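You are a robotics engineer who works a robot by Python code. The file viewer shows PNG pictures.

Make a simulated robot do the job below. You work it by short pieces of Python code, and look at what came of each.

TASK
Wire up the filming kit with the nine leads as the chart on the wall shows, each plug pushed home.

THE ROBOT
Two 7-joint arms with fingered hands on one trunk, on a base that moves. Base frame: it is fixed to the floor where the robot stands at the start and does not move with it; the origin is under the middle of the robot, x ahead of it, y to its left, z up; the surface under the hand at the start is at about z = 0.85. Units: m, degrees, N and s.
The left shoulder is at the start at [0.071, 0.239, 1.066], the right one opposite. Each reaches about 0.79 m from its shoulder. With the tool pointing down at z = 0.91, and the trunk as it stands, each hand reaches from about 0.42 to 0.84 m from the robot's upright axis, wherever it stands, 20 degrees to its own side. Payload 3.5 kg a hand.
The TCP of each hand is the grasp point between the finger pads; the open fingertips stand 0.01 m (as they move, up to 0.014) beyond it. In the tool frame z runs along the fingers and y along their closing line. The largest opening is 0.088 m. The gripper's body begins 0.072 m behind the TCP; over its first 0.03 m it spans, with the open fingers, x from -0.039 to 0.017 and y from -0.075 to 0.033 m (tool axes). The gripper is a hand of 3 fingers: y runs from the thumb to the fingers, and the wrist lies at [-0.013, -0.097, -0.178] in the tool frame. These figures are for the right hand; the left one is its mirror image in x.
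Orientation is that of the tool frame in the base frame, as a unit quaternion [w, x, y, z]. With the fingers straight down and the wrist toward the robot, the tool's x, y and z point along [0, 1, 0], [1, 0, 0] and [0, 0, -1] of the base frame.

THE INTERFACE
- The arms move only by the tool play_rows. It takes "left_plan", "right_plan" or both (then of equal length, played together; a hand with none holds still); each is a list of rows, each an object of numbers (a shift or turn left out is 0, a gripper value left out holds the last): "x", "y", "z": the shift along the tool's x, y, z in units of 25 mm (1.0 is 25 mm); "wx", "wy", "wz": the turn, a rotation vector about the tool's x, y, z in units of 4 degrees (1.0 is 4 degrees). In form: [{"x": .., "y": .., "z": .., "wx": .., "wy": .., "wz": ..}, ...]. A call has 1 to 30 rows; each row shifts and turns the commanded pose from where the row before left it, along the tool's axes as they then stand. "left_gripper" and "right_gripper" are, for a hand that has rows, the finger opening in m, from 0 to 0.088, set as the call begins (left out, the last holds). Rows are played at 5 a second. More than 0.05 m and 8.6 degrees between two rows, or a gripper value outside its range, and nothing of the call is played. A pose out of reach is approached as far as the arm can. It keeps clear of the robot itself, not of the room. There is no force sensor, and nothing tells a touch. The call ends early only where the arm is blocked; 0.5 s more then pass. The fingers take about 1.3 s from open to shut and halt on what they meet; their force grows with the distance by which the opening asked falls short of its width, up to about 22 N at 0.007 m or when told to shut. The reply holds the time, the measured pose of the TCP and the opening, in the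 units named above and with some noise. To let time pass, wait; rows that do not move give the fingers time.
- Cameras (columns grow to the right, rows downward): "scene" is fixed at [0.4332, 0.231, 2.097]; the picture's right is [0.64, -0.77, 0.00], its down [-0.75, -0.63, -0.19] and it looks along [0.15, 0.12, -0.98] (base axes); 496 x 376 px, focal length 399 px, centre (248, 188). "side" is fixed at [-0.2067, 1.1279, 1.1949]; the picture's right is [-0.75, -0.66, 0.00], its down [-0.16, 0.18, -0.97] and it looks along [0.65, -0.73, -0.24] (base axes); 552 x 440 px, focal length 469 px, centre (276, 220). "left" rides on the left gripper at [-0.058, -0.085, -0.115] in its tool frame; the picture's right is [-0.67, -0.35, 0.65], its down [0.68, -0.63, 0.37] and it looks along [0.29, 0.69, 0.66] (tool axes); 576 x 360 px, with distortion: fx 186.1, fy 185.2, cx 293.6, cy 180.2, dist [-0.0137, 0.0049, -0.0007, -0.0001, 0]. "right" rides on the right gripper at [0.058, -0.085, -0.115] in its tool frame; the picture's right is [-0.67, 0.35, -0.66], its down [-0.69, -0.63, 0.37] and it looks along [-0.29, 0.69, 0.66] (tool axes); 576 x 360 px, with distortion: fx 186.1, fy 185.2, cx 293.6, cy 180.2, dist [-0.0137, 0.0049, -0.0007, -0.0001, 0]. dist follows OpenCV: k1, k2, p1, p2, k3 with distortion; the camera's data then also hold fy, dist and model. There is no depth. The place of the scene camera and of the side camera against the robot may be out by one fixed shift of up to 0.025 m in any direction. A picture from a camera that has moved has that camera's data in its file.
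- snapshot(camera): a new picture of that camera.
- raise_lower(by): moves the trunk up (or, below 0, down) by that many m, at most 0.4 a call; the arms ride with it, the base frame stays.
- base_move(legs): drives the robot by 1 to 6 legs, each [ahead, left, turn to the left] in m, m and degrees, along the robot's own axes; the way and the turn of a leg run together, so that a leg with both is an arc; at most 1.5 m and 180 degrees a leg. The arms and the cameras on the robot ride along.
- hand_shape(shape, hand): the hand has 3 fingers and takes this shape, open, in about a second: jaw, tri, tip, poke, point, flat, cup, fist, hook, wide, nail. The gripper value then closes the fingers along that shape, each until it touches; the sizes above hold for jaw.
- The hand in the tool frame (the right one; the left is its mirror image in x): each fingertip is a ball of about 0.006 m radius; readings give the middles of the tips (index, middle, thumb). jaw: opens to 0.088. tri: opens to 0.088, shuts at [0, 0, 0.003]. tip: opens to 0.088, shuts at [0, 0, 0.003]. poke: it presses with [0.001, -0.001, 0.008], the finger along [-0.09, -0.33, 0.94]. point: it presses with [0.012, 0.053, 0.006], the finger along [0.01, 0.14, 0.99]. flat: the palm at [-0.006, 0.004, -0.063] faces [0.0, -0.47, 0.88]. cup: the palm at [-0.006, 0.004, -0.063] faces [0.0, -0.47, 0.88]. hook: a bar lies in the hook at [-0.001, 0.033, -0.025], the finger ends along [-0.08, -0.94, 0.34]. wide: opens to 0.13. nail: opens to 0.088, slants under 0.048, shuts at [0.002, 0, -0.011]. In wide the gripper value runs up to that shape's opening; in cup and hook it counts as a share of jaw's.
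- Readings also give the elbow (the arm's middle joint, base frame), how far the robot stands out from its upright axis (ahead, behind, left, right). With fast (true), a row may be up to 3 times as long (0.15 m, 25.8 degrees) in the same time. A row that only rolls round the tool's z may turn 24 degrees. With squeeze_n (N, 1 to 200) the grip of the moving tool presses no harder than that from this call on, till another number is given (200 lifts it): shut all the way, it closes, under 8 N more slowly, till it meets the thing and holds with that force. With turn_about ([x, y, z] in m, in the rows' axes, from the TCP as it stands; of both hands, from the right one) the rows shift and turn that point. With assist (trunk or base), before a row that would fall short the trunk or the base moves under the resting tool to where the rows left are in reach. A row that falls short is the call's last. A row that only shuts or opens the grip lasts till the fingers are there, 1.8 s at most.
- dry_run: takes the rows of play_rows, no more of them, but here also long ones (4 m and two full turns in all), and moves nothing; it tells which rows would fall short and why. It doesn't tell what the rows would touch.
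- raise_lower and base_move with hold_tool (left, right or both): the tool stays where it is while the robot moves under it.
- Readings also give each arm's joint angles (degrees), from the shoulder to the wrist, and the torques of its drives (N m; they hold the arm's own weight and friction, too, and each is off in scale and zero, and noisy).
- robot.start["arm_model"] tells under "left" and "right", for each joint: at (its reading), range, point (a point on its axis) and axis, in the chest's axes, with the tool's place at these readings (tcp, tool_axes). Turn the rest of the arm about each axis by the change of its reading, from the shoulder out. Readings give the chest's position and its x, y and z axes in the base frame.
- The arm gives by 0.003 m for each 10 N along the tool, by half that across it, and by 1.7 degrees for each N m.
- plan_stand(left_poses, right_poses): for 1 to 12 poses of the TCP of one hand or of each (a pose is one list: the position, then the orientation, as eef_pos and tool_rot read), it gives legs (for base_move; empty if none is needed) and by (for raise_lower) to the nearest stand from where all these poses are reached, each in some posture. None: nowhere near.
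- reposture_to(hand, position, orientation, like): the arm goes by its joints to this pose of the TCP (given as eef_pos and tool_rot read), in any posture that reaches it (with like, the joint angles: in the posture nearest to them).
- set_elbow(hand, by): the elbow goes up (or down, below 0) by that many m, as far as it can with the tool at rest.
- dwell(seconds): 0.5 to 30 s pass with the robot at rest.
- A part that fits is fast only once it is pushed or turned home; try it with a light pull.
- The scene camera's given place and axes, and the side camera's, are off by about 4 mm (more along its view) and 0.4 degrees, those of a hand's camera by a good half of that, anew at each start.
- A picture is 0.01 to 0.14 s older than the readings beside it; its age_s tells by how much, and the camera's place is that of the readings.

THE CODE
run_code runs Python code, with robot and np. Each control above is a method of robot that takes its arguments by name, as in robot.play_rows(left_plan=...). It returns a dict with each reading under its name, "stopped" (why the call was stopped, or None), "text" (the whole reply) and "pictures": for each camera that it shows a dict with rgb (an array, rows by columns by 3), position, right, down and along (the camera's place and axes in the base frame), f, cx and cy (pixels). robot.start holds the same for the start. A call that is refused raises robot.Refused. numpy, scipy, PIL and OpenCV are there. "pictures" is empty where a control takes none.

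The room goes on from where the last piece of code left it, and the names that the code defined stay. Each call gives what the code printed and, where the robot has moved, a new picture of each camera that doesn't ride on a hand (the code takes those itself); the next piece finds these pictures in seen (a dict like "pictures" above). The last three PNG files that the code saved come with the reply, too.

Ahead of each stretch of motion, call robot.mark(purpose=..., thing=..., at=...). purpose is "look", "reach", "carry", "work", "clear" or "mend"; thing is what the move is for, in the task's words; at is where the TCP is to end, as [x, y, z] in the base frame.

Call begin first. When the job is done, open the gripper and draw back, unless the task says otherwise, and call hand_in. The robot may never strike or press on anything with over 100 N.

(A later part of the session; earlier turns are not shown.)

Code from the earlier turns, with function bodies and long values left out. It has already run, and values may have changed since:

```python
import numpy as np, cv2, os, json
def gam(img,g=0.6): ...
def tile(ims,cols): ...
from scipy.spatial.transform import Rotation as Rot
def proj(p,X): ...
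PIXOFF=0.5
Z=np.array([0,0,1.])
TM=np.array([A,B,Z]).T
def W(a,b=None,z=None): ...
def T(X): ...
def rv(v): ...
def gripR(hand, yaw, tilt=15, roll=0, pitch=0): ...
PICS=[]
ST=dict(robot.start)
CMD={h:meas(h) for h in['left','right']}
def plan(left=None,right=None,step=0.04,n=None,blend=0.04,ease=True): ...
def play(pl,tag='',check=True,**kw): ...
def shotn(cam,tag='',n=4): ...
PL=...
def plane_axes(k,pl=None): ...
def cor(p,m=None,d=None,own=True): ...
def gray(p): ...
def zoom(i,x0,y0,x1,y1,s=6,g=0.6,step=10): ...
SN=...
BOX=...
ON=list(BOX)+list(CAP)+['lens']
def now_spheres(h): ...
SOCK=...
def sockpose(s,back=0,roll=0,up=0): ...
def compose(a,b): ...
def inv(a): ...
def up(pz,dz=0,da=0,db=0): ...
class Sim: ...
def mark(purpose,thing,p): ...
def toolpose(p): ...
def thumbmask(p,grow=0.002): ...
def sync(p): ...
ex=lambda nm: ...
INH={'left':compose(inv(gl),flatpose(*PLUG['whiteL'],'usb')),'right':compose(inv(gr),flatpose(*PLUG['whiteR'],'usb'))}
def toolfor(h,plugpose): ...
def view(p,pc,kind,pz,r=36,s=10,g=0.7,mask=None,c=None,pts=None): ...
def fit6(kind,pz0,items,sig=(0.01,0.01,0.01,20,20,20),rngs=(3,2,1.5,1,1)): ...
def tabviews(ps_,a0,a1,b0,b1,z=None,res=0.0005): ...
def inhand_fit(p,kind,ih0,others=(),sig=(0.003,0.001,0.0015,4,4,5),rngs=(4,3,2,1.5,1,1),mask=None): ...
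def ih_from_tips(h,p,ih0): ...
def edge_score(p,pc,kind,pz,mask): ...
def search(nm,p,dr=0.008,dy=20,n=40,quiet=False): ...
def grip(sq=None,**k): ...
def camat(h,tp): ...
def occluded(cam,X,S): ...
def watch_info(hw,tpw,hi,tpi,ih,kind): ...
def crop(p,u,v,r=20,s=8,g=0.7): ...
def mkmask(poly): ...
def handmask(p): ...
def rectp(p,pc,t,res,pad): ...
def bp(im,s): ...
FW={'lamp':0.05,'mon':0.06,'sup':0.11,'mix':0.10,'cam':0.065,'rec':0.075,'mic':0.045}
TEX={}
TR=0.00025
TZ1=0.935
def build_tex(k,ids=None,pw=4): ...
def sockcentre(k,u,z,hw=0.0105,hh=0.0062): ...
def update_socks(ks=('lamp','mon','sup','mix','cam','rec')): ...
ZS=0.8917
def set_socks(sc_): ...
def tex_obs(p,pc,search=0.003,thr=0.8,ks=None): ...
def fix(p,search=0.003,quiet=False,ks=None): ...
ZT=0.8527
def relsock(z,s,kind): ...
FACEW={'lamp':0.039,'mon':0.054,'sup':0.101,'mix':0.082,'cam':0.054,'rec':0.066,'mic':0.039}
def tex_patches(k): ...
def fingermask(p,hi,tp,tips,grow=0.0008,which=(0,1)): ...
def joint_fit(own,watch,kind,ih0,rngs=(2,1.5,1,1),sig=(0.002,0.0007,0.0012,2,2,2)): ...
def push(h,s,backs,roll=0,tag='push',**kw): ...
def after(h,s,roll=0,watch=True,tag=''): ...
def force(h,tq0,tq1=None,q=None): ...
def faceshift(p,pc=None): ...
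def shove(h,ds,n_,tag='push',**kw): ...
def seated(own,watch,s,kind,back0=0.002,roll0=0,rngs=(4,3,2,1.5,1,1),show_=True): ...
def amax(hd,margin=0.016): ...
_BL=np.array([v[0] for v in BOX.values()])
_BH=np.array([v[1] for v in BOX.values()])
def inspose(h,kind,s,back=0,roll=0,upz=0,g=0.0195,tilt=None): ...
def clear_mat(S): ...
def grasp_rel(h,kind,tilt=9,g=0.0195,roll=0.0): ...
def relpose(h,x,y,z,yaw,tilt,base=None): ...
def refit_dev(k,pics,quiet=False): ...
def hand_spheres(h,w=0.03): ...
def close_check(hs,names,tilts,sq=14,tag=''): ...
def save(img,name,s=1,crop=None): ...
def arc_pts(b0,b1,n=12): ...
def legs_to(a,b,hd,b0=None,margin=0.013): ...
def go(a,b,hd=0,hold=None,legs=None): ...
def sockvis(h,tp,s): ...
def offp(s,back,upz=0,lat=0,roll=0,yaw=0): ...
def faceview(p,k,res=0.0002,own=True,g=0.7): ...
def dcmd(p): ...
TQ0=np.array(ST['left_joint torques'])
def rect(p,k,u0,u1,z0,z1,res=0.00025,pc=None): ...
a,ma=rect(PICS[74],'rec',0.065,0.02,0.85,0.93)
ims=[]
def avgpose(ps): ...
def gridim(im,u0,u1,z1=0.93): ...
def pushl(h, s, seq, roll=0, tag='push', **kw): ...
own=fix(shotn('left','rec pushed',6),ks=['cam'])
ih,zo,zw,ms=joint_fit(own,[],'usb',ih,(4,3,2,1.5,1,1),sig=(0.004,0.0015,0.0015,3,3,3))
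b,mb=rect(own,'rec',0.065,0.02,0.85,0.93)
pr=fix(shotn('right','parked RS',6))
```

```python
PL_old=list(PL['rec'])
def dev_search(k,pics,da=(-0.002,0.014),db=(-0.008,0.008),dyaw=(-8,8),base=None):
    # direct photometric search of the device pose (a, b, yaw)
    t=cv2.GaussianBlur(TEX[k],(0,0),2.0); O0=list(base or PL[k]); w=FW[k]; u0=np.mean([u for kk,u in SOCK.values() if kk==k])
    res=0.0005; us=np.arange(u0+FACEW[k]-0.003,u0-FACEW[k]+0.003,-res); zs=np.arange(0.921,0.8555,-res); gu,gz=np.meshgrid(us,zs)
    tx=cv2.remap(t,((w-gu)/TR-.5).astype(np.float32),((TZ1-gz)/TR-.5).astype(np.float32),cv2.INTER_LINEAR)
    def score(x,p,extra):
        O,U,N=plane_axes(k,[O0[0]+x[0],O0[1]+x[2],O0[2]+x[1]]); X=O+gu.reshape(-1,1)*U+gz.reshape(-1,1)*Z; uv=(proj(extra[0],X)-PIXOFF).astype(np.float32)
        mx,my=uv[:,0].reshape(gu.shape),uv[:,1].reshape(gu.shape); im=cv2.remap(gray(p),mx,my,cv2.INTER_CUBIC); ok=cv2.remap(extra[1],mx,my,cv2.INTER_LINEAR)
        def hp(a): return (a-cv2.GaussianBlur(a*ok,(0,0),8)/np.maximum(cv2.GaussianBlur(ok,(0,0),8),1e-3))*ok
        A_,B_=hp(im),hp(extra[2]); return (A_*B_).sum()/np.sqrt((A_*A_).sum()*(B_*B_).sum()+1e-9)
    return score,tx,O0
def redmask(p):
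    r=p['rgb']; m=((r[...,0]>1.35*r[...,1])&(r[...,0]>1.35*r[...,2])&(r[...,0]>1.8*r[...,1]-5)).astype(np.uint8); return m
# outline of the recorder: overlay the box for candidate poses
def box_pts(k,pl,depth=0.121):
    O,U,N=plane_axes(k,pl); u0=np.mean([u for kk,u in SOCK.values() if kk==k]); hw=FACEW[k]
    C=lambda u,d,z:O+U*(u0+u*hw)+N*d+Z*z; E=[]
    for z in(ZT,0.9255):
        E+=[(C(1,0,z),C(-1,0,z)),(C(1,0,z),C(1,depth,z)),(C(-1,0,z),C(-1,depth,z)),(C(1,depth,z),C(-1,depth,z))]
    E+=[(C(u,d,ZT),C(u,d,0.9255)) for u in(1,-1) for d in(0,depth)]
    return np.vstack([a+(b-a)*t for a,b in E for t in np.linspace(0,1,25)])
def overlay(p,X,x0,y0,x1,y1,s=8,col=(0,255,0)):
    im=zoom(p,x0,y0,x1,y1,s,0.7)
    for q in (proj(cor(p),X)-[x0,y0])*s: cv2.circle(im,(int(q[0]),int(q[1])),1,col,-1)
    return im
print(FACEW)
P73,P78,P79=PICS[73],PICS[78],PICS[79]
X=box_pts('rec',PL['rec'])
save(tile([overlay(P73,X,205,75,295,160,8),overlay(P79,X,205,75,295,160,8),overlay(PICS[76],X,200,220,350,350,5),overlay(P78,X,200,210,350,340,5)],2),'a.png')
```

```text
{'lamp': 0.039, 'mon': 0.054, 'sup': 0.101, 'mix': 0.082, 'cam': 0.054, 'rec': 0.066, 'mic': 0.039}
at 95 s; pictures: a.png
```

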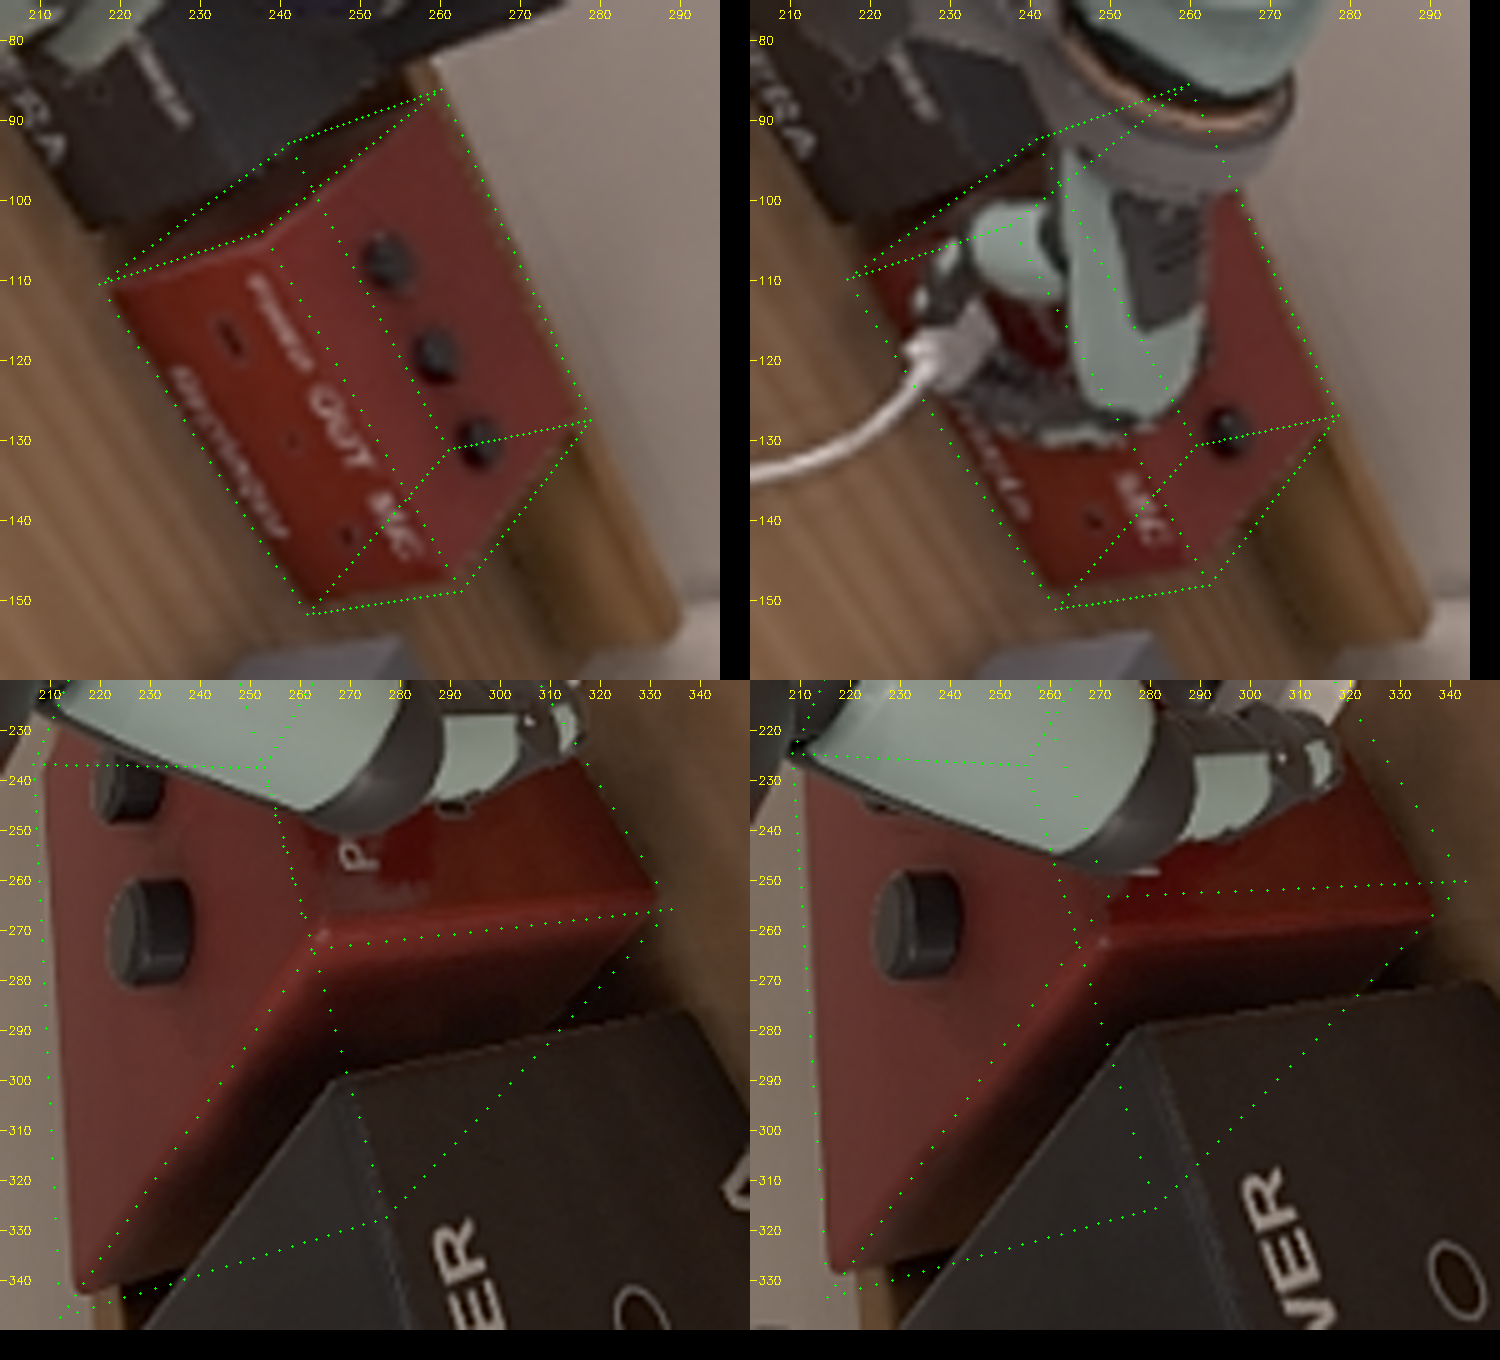

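```python
def ray(pc,uv):
    K=np.array([[pc['f'],0,pc['cx']],[0,pc.get('fy',pc['f']),pc['cy']],[0,0,1.]]); n=cv2.undistortPoints(np.array([[uv]],float),K,np.array(pc.get('dist',[0]*5),float))[0,0]
    return pc['right']*n[0]+pc['down']*n[1]+pc['along']
def onz(p,uv,z): pc=cor(p); d=ray(pc,uv); return T(pc['position']+d*(z-pc['position'][2])/d[2])
def track(p0,p1,uv0,uv1,win=13):
    up_=4; g=lambda p:np.clip(cv2.resize(np.sqrt(p['rgb'][...,0].clip(0))*0.6+np.sqrt(p['rgb'][...,1].clip(0))*0.4,None,fx=up_,fy=up_,interpolation=cv2.INTER_CUBIC)*16,0,255).astype(np.uint8)
    a=(np.array(uv0,np.float32)*up_-0.5).reshape(-1,1,2); b=(np.array(uv1,np.float32)*up_-0.5).reshape(-1,1,2)
    b,st,er=cv2.calcOpticalFlowPyrLK(g(p0),g(p1),a,b,winSize=(win*up_,win*up_),maxLevel=0,flags=cv2.OPTFLOW_USE_INITIAL_FLOW)
    return (b.reshape(-1,2)+0.5)/up_
pairs=[(PICS[76],P78,[(331,262),(264.4,271),(215.6,343),(222,270.4)],[(337.4,257),(270.8,262.2),(217,328.8),(225.4,259)],[ZT+0.001,0.924,0.925,0.934]),
       (P73,P79,[(218.5,111),(244,150),(254.5,141),(264.5,130.5),(278,128)],[(219.5,107.5),(243.8,148),(254.2,138.5),(264.5,128.5),(277.5,126)],[ZT+0.001,ZT+0.001,0.9135,0.932,0.925])]
OBS=[]
for p0,p1,u0,u1,zs in pairs:
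    u1t=track(p0,p1,u0,u1,9)
    for a_,b_,c_,z in zip(u0,u1,u1t,zs):
        X0=onz(p0,a_,z); X1=onz(p1,c_,z); print(a_,b_,np.round(c_,2),np.round(X0,4),np.round((X1-X0)*1000,1)); OBS.append((p1,X0,c_))
from scipy.optimize import least_squares
c0=np.array([0.7561,-0.148,0])
def res(x): return np.concatenate([proj(cor(p),W(*(c0+rv([0,0,x[2]])@(X-c0)+[x[0]/1000,x[1]/1000,0])))[0]-uv for p,X,uv in OBS])
r=least_squares(res,[5,0,-2],loss='soft_l1',f_scale=0.3); print(r.x,np.round(r.fun,2))
```

```text
(331, 262) (337.4, 257) [362.56 295.25] [ 0.7569 -0.0892  0.8537] [ 6.9 39.2  0. ]
(264.4, 271) (270.8, 262.2) [269.74 262.66] [ 0.7554 -0.0863  0.924 ] [8.5 3.3 0. ]
(215.6, 343) (217, 328.8) [216.87 328.83] [ 0.8679 -0.0858  0.925 ] [ 6.5 -2.5  0. ]
(222, 270.4) (225.4, 259) [224.75 260.66] [ 0.8069 -0.1209  0.934 ] [6.3 2.4 0. ]
(218.5, 111) (219.5, 107.5) [218.6  111.16] [ 0.7583 -0.0871  0.8537] [-0.6 -2.   0. ]
(244, 150) (243.8, 148) [243.36 148.08] [ 0.7608 -0.214   0.8537] [1.3 3.8 0. ]
(254.5, 141) (254.2, 138.5) [254.16 139.17] [ 0.7557 -0.1884  0.9135] [1.9 2.4 0. ]
(264.5, 130.5) (264.5, 128.5) [264.39 129.28] [ 0.7936 -0.1811  0.932 ] [1.7 0.6 0. ]
(278, 128) (277.5, 126) [278.05 128.06] [ 0.8718 -0.2167  0.925 ] [ 0.1 -2.5  0. ]
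[ 4.212   3.9292 -3.3635] [-25.66 -39.85   0.65   0.17  -0.41   0.28   0.02  -1.92   0.56  -3.47  -0.15   0.2   -0.29  -0.5   -0.11  -0.44   0.01   0.09]
at 95 s; pictures: none, as the robot has not moved
```

```python
def move_dev(k,da,db,dyaw,c0):
    a,yaw,b0=PL[k]; X=np.array([a,b0,0]); X=c0+rv([0,0,dyaw])@(X-c0)+[da,db,0]; PL[k]=[X[0],yaw+dyaw,X[1]]
    for p in PICS: p.setdefault('stale',set()).add(k)
move_dev('rec',r.x[0]/1000,r.x[1]/1000,r.x[2],c0); print(PL['rec'])
for p in(P78,P79): p['stale'].discard('rec')
relsock(zo,'rec POWER','usb')
print(SN,ON)
S=now_spheres('left'); M=clear_mat(S)
for i in range(len(S)):
    j=M[i].argmin()
    if M[i,j]<0.02: print(SN[i],ON[j],round(M[i,j]*1000,1))
def turned(pz,c,yaw,d=0): R=rv([0,0,yaw]); return c+R@(pz[0]-c)+d,R@pz[1]
c=sockpose('rec POWER')[0]; N=plane_axes('rec')[2]
for yaw,d in((-6,0),(-6,0.005),(-4,0.007)):
    tp=turned(toolpose(P78),c,yaw,N*d); S=hand_spheres('left',0.012); S[:,:3]=tp[0]+S[:,:3]@tp[1].T; M=clear_mat(S); print(yaw,d,[(SN[i],ON[M[i].argmin()],round(M[i].min()*1000,1)) for i in range(len(S)) if M[i].min()<0.012])
save(zoom(P79,190,0,310,110,9,0.7),'a.png'); save(gam(P78),'b.png',2.5)
```

```text
[np.float64(0.7603210835559504), np.float64(-3.7949964627016133), np.float64(-0.14407137664039918)]
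 in socket frame: face [-3.8 -0.9 -0.4] tip [ 5.   0.2 -0.5] mm, turn(roll,pitch,yaw) [-1.8  0.8  7.5]
['idx', 'mid', 'thb', 'idx2', 'mid2', 'idx3', 'mid3', 'kn1', 'kn2', 'thb2', 'thb3', 'thb4', 'palm', 'palm2', 'flange', 'flange2', 'hcam', 'bracket', 'wrist', 'fa1', 'fa2', 'fa3', 'fa4', 'fa5', 'elbow', 'ua1', 'ua2', 'ua3', 'shoulder'] ['table', 'rwall', 'bwall', 'rail', 'lamp', 'lampp', 'mon', 'screen', 'sup', 'mix', 'mixbtn', 'cam', 'cambody', 'rec', 'recbtn', 'mic', 'micstem', 'michead', 'lens']
idx rec 15.6
mid rec 2.0
thb rec 8.9
idx2 rec 18.0
mid2 rec 2.0
mid3 rec 3.4
thb2 rec 10.2
thb3 rec 14.6
flange lens 2.5
flange2 lens 8.7
-6 0 [('mid', 'rec', np.float64(2.1)), ('thb', 'rec', np.float64(6.3)), ('mid2', 'rec', np.float64(3.1)), ('mid3', 'rec', np.float64(5.5)), ('thb2', 'rec', np.float64(6.7)), ('flange', 'lens', np.float64(-5.0)), ('flange2', 'lens', np.float64(1.1))]
-6 0.005 [('idx', 'rec', np.float64(10.6)), ('mid', 'rec', np.float64(-2.9)), ('thb', 'rec', np.float64(1.3)), ('mid2', 'rec', np.float64(-1.9)), ('mid3', 'rec', np.float64(0.6)), ('thb2', 'rec', np.float64(1.7)), ('thb3', 'rec', np.float64(8.2)), ('flange', 'lens', np.float64(-8.7)), ('flange2', 'lens', np.float64(-2.2))]
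-4 0.007 [('idx', 'rec', np.float64(8.2)), ('mid', 'rec', np.float64(-5.2)), ('thb', 'rec', np.float64(-0.2)), ('idx2', 'rec', np.float64(11.2)), ('mid2', 'rec', np.float64(-4.7)), ('mid3', 'rec', np.float64(-2.6)), ('thb2', 'rec', np.float64(0.5)), ('thb3', 'rec', np.float64(7.0)), ('flange', 'lens', np.float64(-8.1)), ('flange2', 'lens', np.float64(-1.4))]
at 95 s; pictures: a.png, b.png
```

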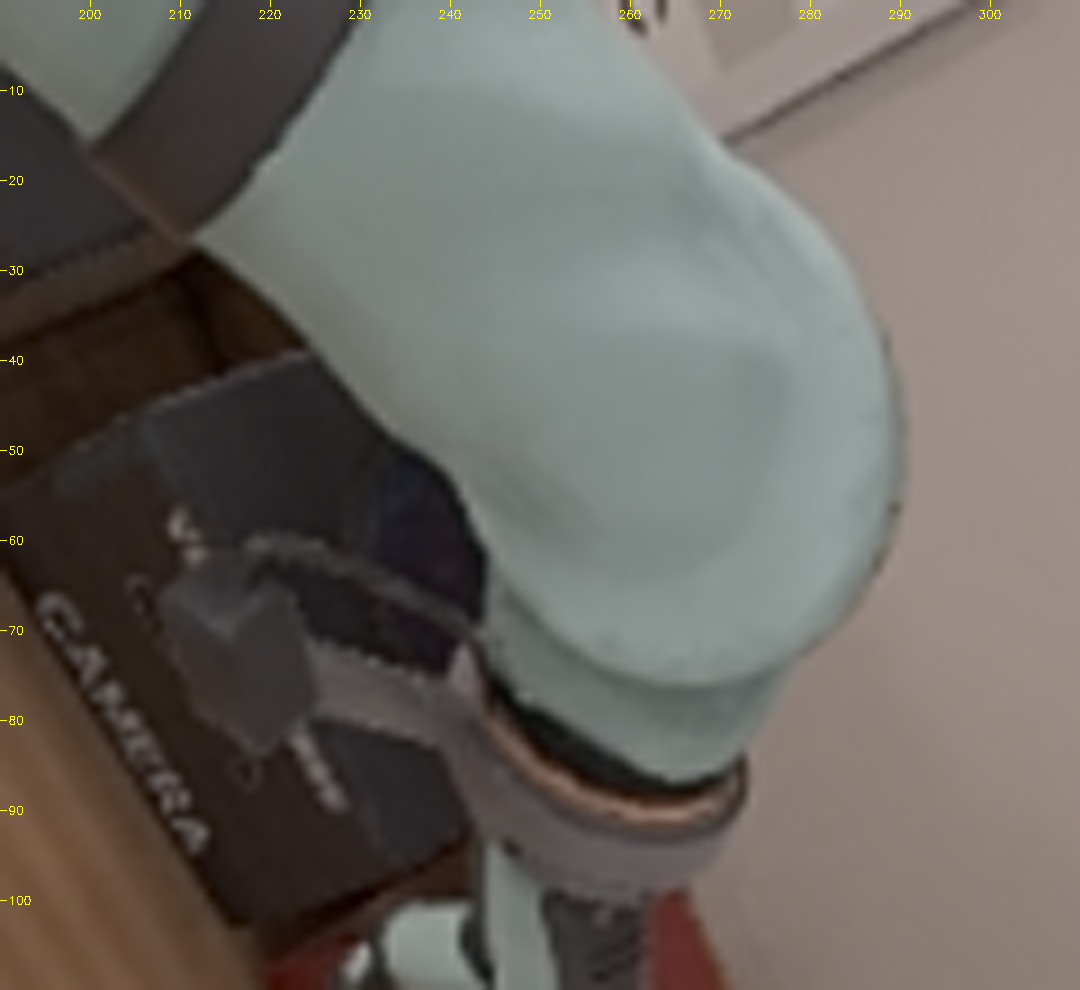

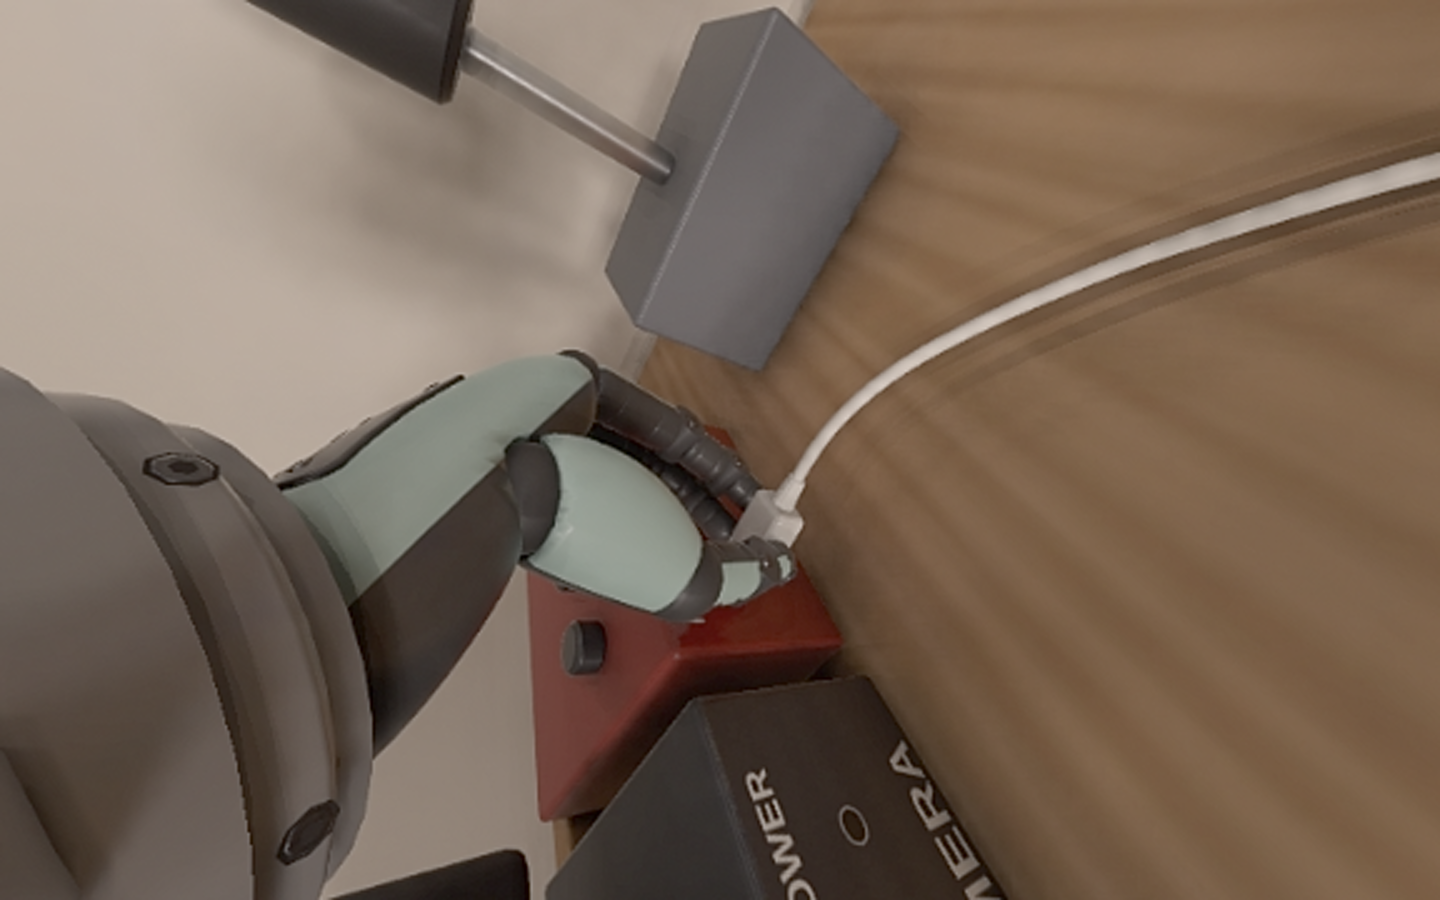

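```python
def setbox(k):
    global _BL,_BH
    O,U,N=plane_axes(k); u0=np.mean([u for kk,u in SOCK.values() if kk==k]); C=np.array([T(O+U*(u0+s*FACEW[k])+N*d) for s in(1,-1) for d in(0,0.12)])
    lo,hi=BOX[k]; BOX[k]=([float(np.mean(C[[0,2],0])),C[:,1].min(),lo[2]],[C[:,0].max(),C[:,1].max(),hi[2]])
    _BL=np.array([v[0] for v in BOX.values()]); _BH=np.array([v[1] for v in BOX.values()])
setbox('rec'); print(BOX['rec'])
def airgrasp(h,tilt,g,zc=0.0,roll=0):
    # grip on a plug that stands in its socket: tips centred on the body's height
    Rr=TM.T@gripR(h,0,tilt)@rv([-roll,0,0]); return np.array([-g,0,zc])-Rr@np.array([0,-0.0005,0.003]),Rr
def clr(h,tp,w=0.012,lim=0.012):
    S=hand_spheres(h,w); S[:,:3]=tp[0]+S[:,:3]@tp[1].T; M=clear_mat(S); return [(SN[i],ON[M[i].argmin()],float(round(M[i].min()*1000,1))) for i in range(len(S)) if M[i].min()<lim]
for tilt in(18,22,26):
    gr=airgrasp('left',tilt,0.0215,-0.0005); tips=np.array([[-0.005,0.012,0.003],[0.009,0.012,0.003],[0,-0.013,0.003]])@gr[1].T+gr[0]
    print(tilt,np.round(tips*1000,1).tolist())
    for yaw in(0,-3): print('   ',yaw,clr('left',compose(offp('rec POWER',-0.004,0,0,0,yaw),gr)))
    s=Sim(); s.quiet=False; s.move(left=[compose(offp('rec POWER',0.004),gr)],tag='regrip')
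```

```text
([0.760125302579417, np.float64(-0.22082058877334787), 0.8527], [np.float64(0.8842304992476612), np.float64(-0.08116761982747048), 0.925])
18 [[-26.3, -12.5, -2.0], [-12.9, -12.5, 2.3], [-21.5, 12.5, -0.5]]
    0 [('mid', 'rec', 1.7), ('thb', 'rec', 8.0), ('mid2', 'rec', 2.6), ('mid3', 'rec', 5.1), ('thb2', 'rec', 10.3), ('flange', 'lens', 3.0), ('flange2', 'lens', 9.6)]
    -3 [('mid', 'rec', 2.3), ('thb', 'rec', 7.3), ('mid2', 'rec', 3.7), ('mid3', 'rec', 6.8), ('thb2', 'rec', 9.1), ('flange', 'lens', -0.3), ('flange2', 'lens', 5.8)]
regrip | arms apart 193
   l lim 42(j5) q4 64 sv 0.072 hand 6 mid/rec arm 4 flange/lens q [109  58 -68  67 119 -70 -18] el [0.55 0.23 1.03]
22 [[-26.1, -12.5, -2.4], [-13.2, -12.5, 2.9], [-21.5, 12.5, -0.5]]
    0 [('mid', 'rec', 1.9), ('thb', 'rec', 8.0), ('mid2', 'rec', 3.7), ('mid3', 'rec', 7.2), ('thb2', 'rec', 11.3), ('flange', 'lens', 10.0)]
    -3 [('mid', 'rec', 2.5), ('thb', 'rec', 7.3), ('mid2', 'rec', 4.8), ('mid3', 'rec', 8.9), ('thb2', 'rec', 10.1), ('flange', 'lens', 6.5)]
regrip | arms apart 186
   l lim 42(j5) q4 64 sv 0.072 hand 5 mid/rec arm 4 flange/lens q [109  60 -69  72 114 -66 -16] el [0.55 0.24 1.03]
26 [[-26.0, -12.5, -2.7], [-13.4, -12.5, 3.4], [-21.5, 12.5, -0.5]]
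    0 [('mid', 'rec', 2.2), ('thb', 'rec', 8.0), ('mid2', 'rec', 4.7), ('mid3', 'rec', 9.2)]
    -3 [('mid', 'rec', 2.8), ('thb', 'rec', 7.3), ('mid2', 'rec', 5.8), ('mid3', 'rec', 10.9), ('thb2', 'rec', 11.1)]
regrip | arms apart 179
   l lim 43(j5) q4 64 sv 0.072 hand 4 mid/rec arm 4 flange/lens q [109  61 -70  76 109 -63 -15] el [0.55 0.25 1.03]
at 95 s; pictures: none, as the robot has not moved
```

```python
mark('work','white lead: grip anew to push the plug home in RECORDER POWER',compose(offp('rec POWER',0.004),airgrasp('left',23,0.021))[0])
play({'left':[up(CMD['left'],0,-0.003,-0.0005),up(CMD['left'],0,-0.0055,-0.001)]},'ease'); print('force',force('left',TQ0))
grip(left=0.028)
gr=airgrasp('left',23,0.021,-0.0005); tp=compose(offp('rec POWER',0.0042),gr)
play(plan(left=[tp],n=3),'regrip')
own=fix(shotn('left','rec regrip',6),ks=['cam']); dcmd(own)
z,rel=seated(own,[],'rec POWER','usb',0.004,show_=False)
save(tile([view(own,cor(own),'usb',z,45,8,mask=thumbmask(own,0.001),pts=[sockpose('rec POWER')[0]]),cv2.resize(gam(own),None,fx=2,fy=2)],2),'a.png')
```

```text
ease left at [ 0.7381 -0.1109  0.896 ] err mm [-0.3 -1.6 -0.5] deg [0.01 0.03 0.36] w 0.0093
force [ 0.6 -1.3 -0.4]
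left w 0.0274 [[-0.0055, 0.02, 0.0032], [0.0086, 0.0206, 0.0029], [0.0001, -0.0208, 0.0028]]
  regrip left at [ 0.7351 -0.1091  0.8936] err mm [-1.2 -1.2 -0.4] deg [-0.05  0.07  0.16] w 0.0278
 fix 80 left rec regrip n 7 {'cam': 7} med 0.03 max 0.14 [2.1 1.6 0.9] [ 0.03 -0.04  0.03]
 tool minus cmd [ 0.36 -0.16 -0.23] [-0.09  0.03  0.32]
 in socket frame: face [-5.4 -0.4  0.3] tip [3.5 0.2 0.2] mm, turn(roll,pitch,yaw) [-0.4  0.8  3.5]
  med 0.13 60 sd 0.65
at 98 s; pictures: scene, side
```

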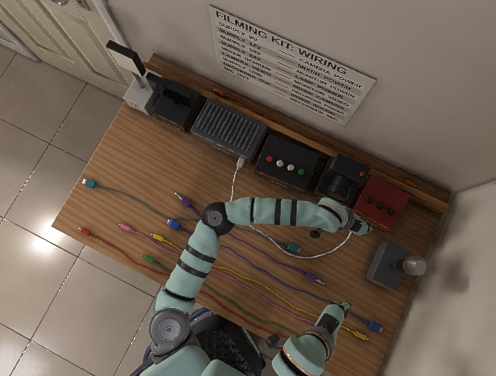

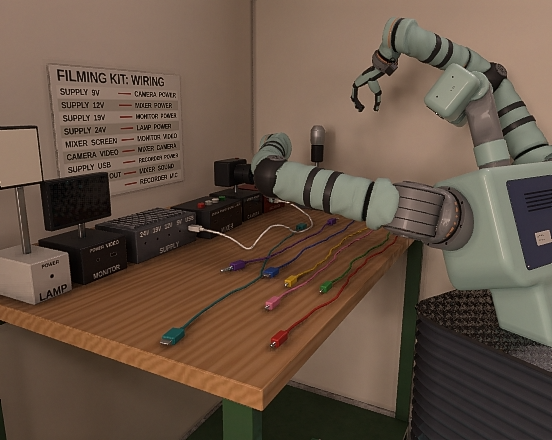

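```python
save(view(own,cor(own),'usb',z,55,8,mask=thumbmask(own,0.001),pts=[sockpose('rec POWER')[0]]),'c.png')
save(gam(own),'d.png',2)
import os; print(os.listdir('.'), [os.path.getsize(f) for f in ('a.png','c.png','d.png')])
```

```text
['a1.png', 'now.json', '.link', 'r.png', '.new', 'a.png', 'top.png', '.mark', 'side2.png', 'side3.png', 'c.png', 'sc.png', '.shown', 'd.png', 'l.png', 'printed.txt', 'pics', 'side.png', 'b.png'] [879582, 411295, 586718]
at 98 s; pictures: c.png, d.png
```

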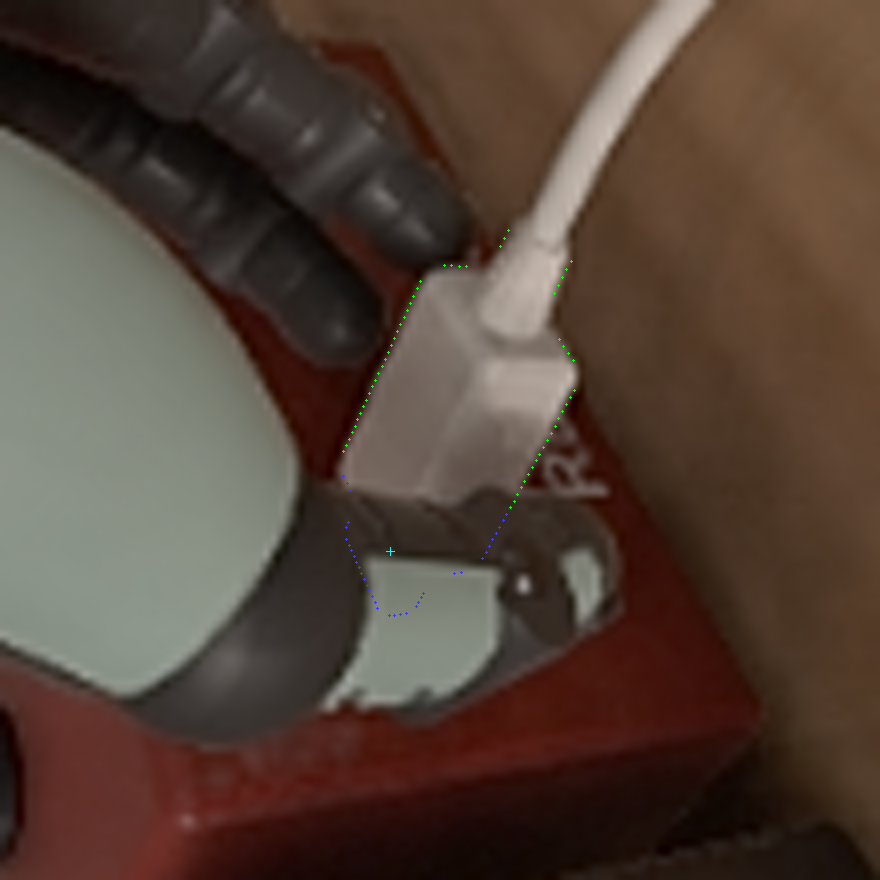

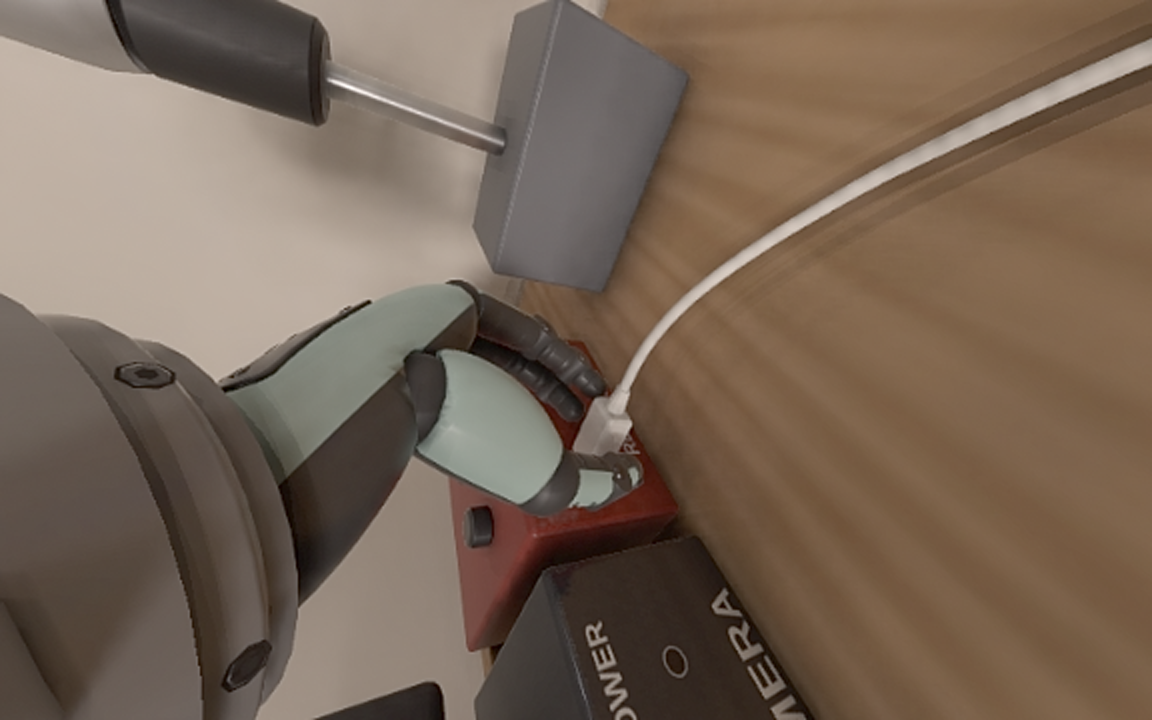

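```python
grip(sq=16,left=0.0)
own=fix(shotn('left','rec regrip closed',5),ks=['cam']); dcmd(own); TQ0=np.array(ST['left_joint torques'])
ih,zo,zw,ms=joint_fit(own,[],'usb',compose(inv(toolpose(own)),z),(4,3,2,1.5,1,1),sig=(0.002,0.0015,0.001,3,3,3)); rel=relsock(zo,'rec POWER','usb')
INH['left']=compose(inv(CMD['left']),offp('rec POWER',0.0054))
def pushy(h,s,seq,roll=0,tag='push',**kw):
    # seq: (back, lateral, up) in mm and yaw in degrees
    return play({h:[toolfor(h,offp(s,b/1000,u/1000,l/1000,roll,y)) for b,l,u,y in seq]},tag,**kw)
pushy('left','rec POWER',[(3,0.9,0,-1.5),(0.5,1.9,0,-3.2),(-2,2.1,0,-3.8),(-5,2.3,0,-4),(-8,2.9,0,-4.3)])
print('force',force('left',TQ0))
own=fix(shotn('left','rec pushed',6),ks=['cam']); dcmd(own)
ih,zo,zw,ms=joint_fit(own,[],'usb',(ih[0]-ih[1][:,0]*0.0025,ih[1]),(4,3,2,1.5,1,1),sig=(0.004,0.0015,0.0015,3,3,3)); relsock(zo,'rec POWER','usb')
pr=fix(shotn('right','parked RS',6),ks=['cam','mix']); X=box_pts('rec',PL['rec'])
save(tile([view(own,cor(own),'usb',zo,45,8,mask=ms[0],pts=[sockpose('rec POWER')[0]]),overlay(own,X,200,210,350,340,5),overlay(pr,X,205,75,295,160,8)],2),'b.png')
```

```text
left w 0.0125 [[-0.0046, 0.0111, 0.0033], [0.0101, 0.0107, 0.0035], [0.0001, -0.0135, 0.0021]]
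 fix 81 left rec regrip closed n 6 {'cam': 6} med 0.03 max 0.15 [0.7 2.6 0.8] [ 0.02 -0.01  0.04]
 tool minus cmd [ 0.39 -0.27 -1.42] [-0.04  0.09  0.35]
 joint left in hand [ 0.019  -0.0009  0.0087] rot [-0.8 -0.9 -0.9] cams differ [0. 0. 0.] med 0.16 43 sd [0.61 0.77 0.78] [1.8 1.7 1.6] tips [[-24.3, -10.9, -4.4], [-10.7, -11.2, 1.1], [-19.5, 13.4, -1.0]]
 in socket frame: face [-5.1  0.3  0.2] tip [3.8 0.7 0.3] mm, turn(roll,pitch,yaw) [-1.2 -0.2  2.7]
  push left at [ 0.7443 -0.1088  0.8951] err mm [-5.7 -4.5  1.1] deg [ 0.07  0.01 -0.21] w 0.0122
force [12.9  0.5  0.5]
 fix 82 left rec pushed n 8 {'cam': 8} med 0.04 max 0.20 [ 0.6  3.1 -1. ] [0.06 0.01 0.04]
 tool minus cmd [-4.42 -2.03  0.28] [ 0.16  0.03 -0.09]
 joint left in hand [ 0.0146 -0.0004  0.0082] rot [-0.   0.2  2.8] cams differ [0. 0. 0.] med 0.14 49 sd [0.57 0.9  0.96] [1.9 1.6 1.7] tips [[-20.2, -10.2, -3.3], [-8.6, -11.4, 2.8], [-17.1, 12.8, -1.2]]
 in socket frame: face [-0.6  0.7  0.7] tip [8.3 0.9 0.7] mm, turn(roll,pitch,yaw) [-1.   0.   0.7]
 fix 83 right parked RS n 13 {'mix': 3, 'cam': 10} med 0.05 max 0.31 [ 0.8 -0.2  0.6] [ 0.01 -0.06 -0.03]
at 101 s; pictures: scene, side, b.png
```

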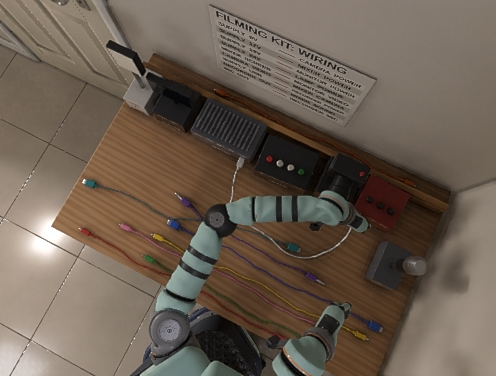

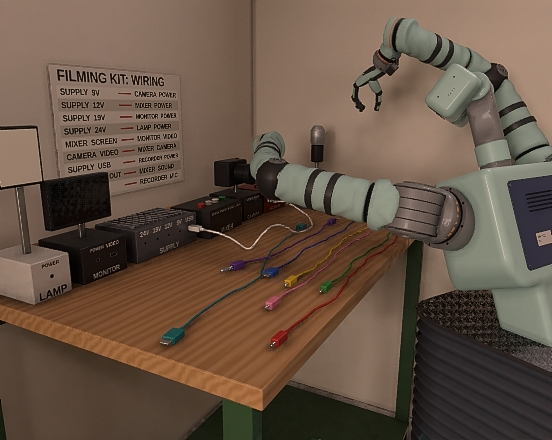

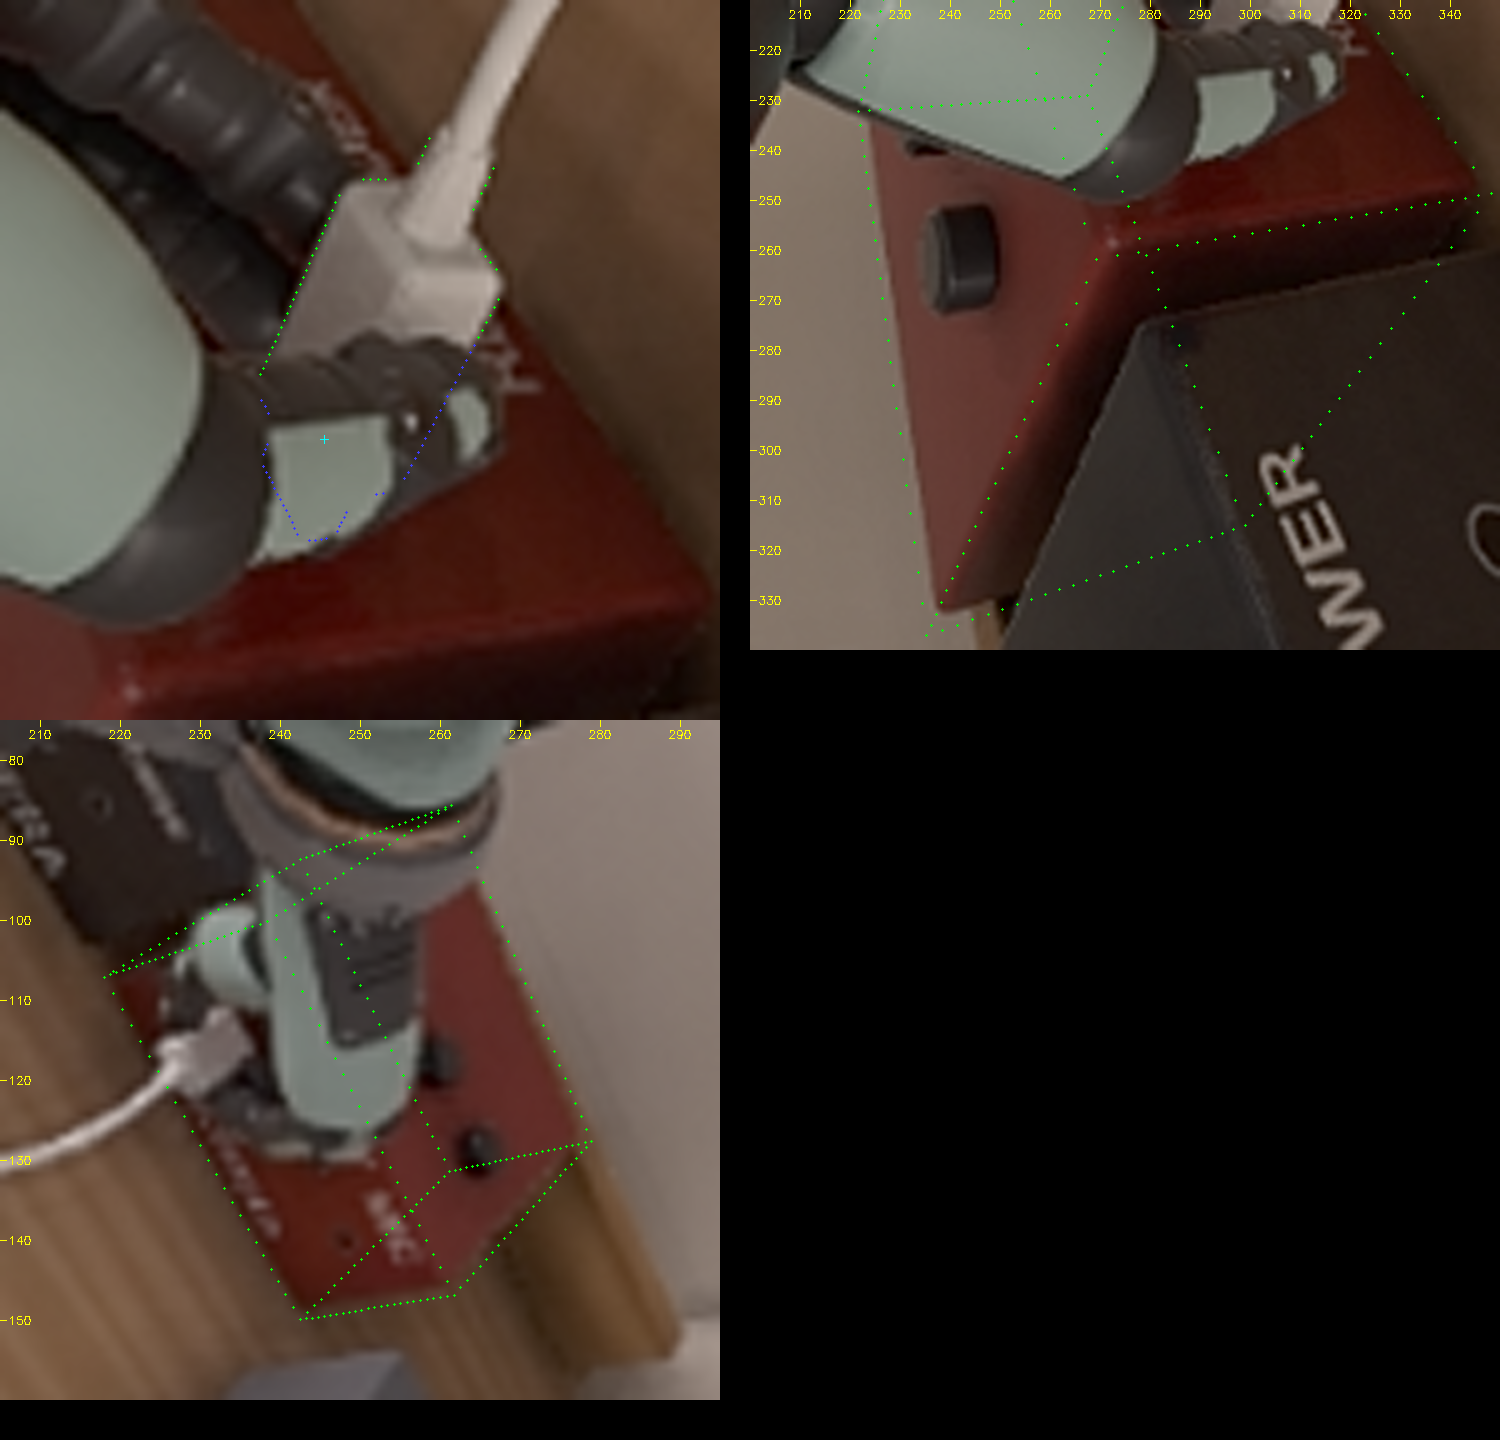

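```python
def dev_shift(p0,p1,k,pts,win=9):
    # pts: (u,d,z) on the device; track them from p0 to p1
    O,U,N=plane_axes(k); out=[]
    for u,d,z in pts:
        X=O+U*u+N*d+Z*z; a=proj(cor(p0),X)[0]; b=proj(cor(p1),X)[0]; c=track(p0,p1,[a],[b],win)[0]
        out.append((onz(p1,c,z)-T(X))[:2]*1000)
    print(' shift of',k,p0['id'],'->',p1['id'],np.round(out,1).tolist())
RP=[(0.061,0.001,0.924),(0.061,0.113,0.925),(0.027,0.04,0.934),(0.061,0.001,0.855)]
dev_shift(PICS[80],PICS[81],'rec',RP); dev_shift(PICS[81],PICS[82],'rec',RP); dev_shift(PICS[78],PICS[80],'rec',RP)
pushy('left','rec POWER',[(-10,3.1,0,-4.4),(-11.5,3.3,0,-4.5)])
print('force',force('left',TQ0))
own=fix(shotn('left','rec pushed',6),ks=['cam']); dcmd(own)
ih,zo,zw,ms=joint_fit(own,[],'usb',(ih[0]-ih[1][:,0]*0.001,ih[1]),(4,3,2,1.5,1,1),sig=(0.004,0.0015,0.0015,3,3,3)); relsock(zo,'rec POWER','usb')
dev_shift(PICS[81],own,'rec',RP)
save(view(own,cor(own),'usb',zo,45,8,mask=ms[0],pts=[sockpose('rec POWER')[0]]),'c.png')
```

```text
shift of rec 80 -> 81 [[-0.0, -0.2], [1.3, -0.1], [0.5, -0.3], [0.7, 0.1]]
 shift of rec 81 -> 82 [[0.8, -0.2], [1.3, -0.4], [-0.2, 0.2], [0.0, 0.0]]
 shift of rec 78 -> 80 [[-7.0, 2.6], [-3.2, 0.6], [0.1, 0.3], [-1.3, 0.8]]
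  push left at [ 0.7473 -0.109   0.8947] err mm [-6.2 -5.   0.7] deg [-0.04  0.03 -0.03] w 0.0123
force [17.5  0.3  0.9]
 fix 84 left rec pushed n 8 {'cam': 8} med 0.03 max 0.20 [0.6 2.1 0.1] [ 0.03 -0.    0.03]
 tool minus cmd [-5.68 -2.4   0.59] [ 0.08  0.07 -0.04]
 joint left in hand [0.0121 0.0001 0.0078] rot [ 0.7  0.8 -0.5] cams differ [0. 0. 0.] med 0.15 55 sd [0.49 0.83 0.91] [1.8 1.3 1.4] tips [[-17.7, -9.9, -4.0], [-6.1, -11.2, 3.6], [-14.7, 12.9, -0.8]]
 in socket frame: face [-0.8  0.4  0.3] tip [8.1 0.4 0.2] mm, turn(roll,pitch,yaw) [-0.4  0.8  0. ]
 shift of rec 81 -> 84 [[0.8, -0.1], [0.1, 0.1], [-0.8, 0.9], [0.0, 0.1]]
at 102 s; pictures: scene, side, c.png
```

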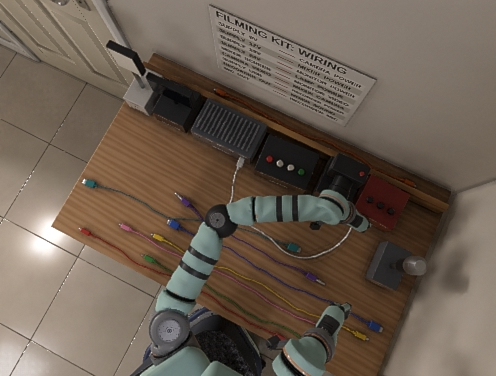

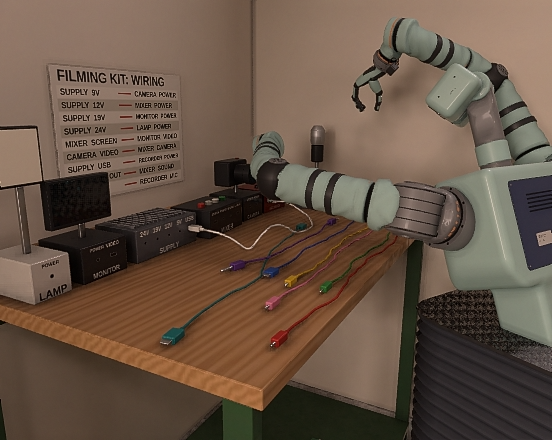

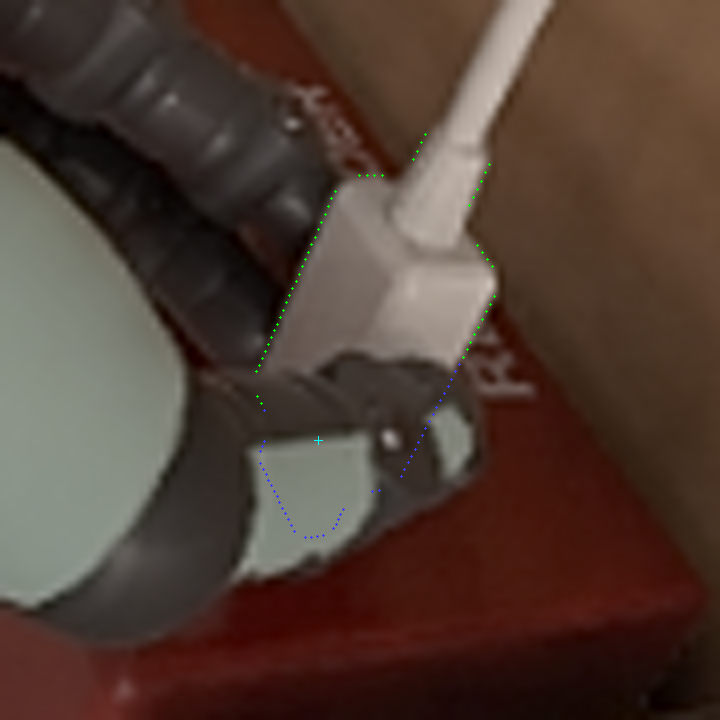

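```python
pushy('left','rec POWER',[(-6,1.8,0,-3),(-1.5,0.3,0,-1.5),(1.5,-0.6,0,-0.5)],tag='pull')
print('force',force('left',TQ0))
own=fix(shotn('left','rec pulled',6),ks=['cam']); dcmd(own)
z,rel=seated(own,[],'rec POWER','usb',0.0005,show_=False)
save(view(own,cor(own),'usb',z,45,8,mask=thumbmask(own,0.001),pts=[sockpose('rec POWER')[0]]),'d.png')
```

```text
pull left at [ 0.7432 -0.1085  0.8923] err mm [ 3.1  0.  -1.7] deg [0.13 0.04 0.34] w 0.0114
force [-7.6 -0.4 -2.3]
 fix 85 left rec pulled n 8 {'cam': 8} med 0.04 max 0.14 [-0.2  2.3  0. ] [0.03 0.01 0.03]
 tool minus cmd [ 4.01  1.16 -1.25] [ 0.14 -0.06  0.39]
 in socket frame: face [-1.   0.2 -0.2] tip [ 7.9  0.  -0.1] mm, turn(roll,pitch,yaw) [-0.  -0.6 -0.8]
  med 0.12 50 sd 0.54
at 103 s; pictures: scene, side, d.png
```

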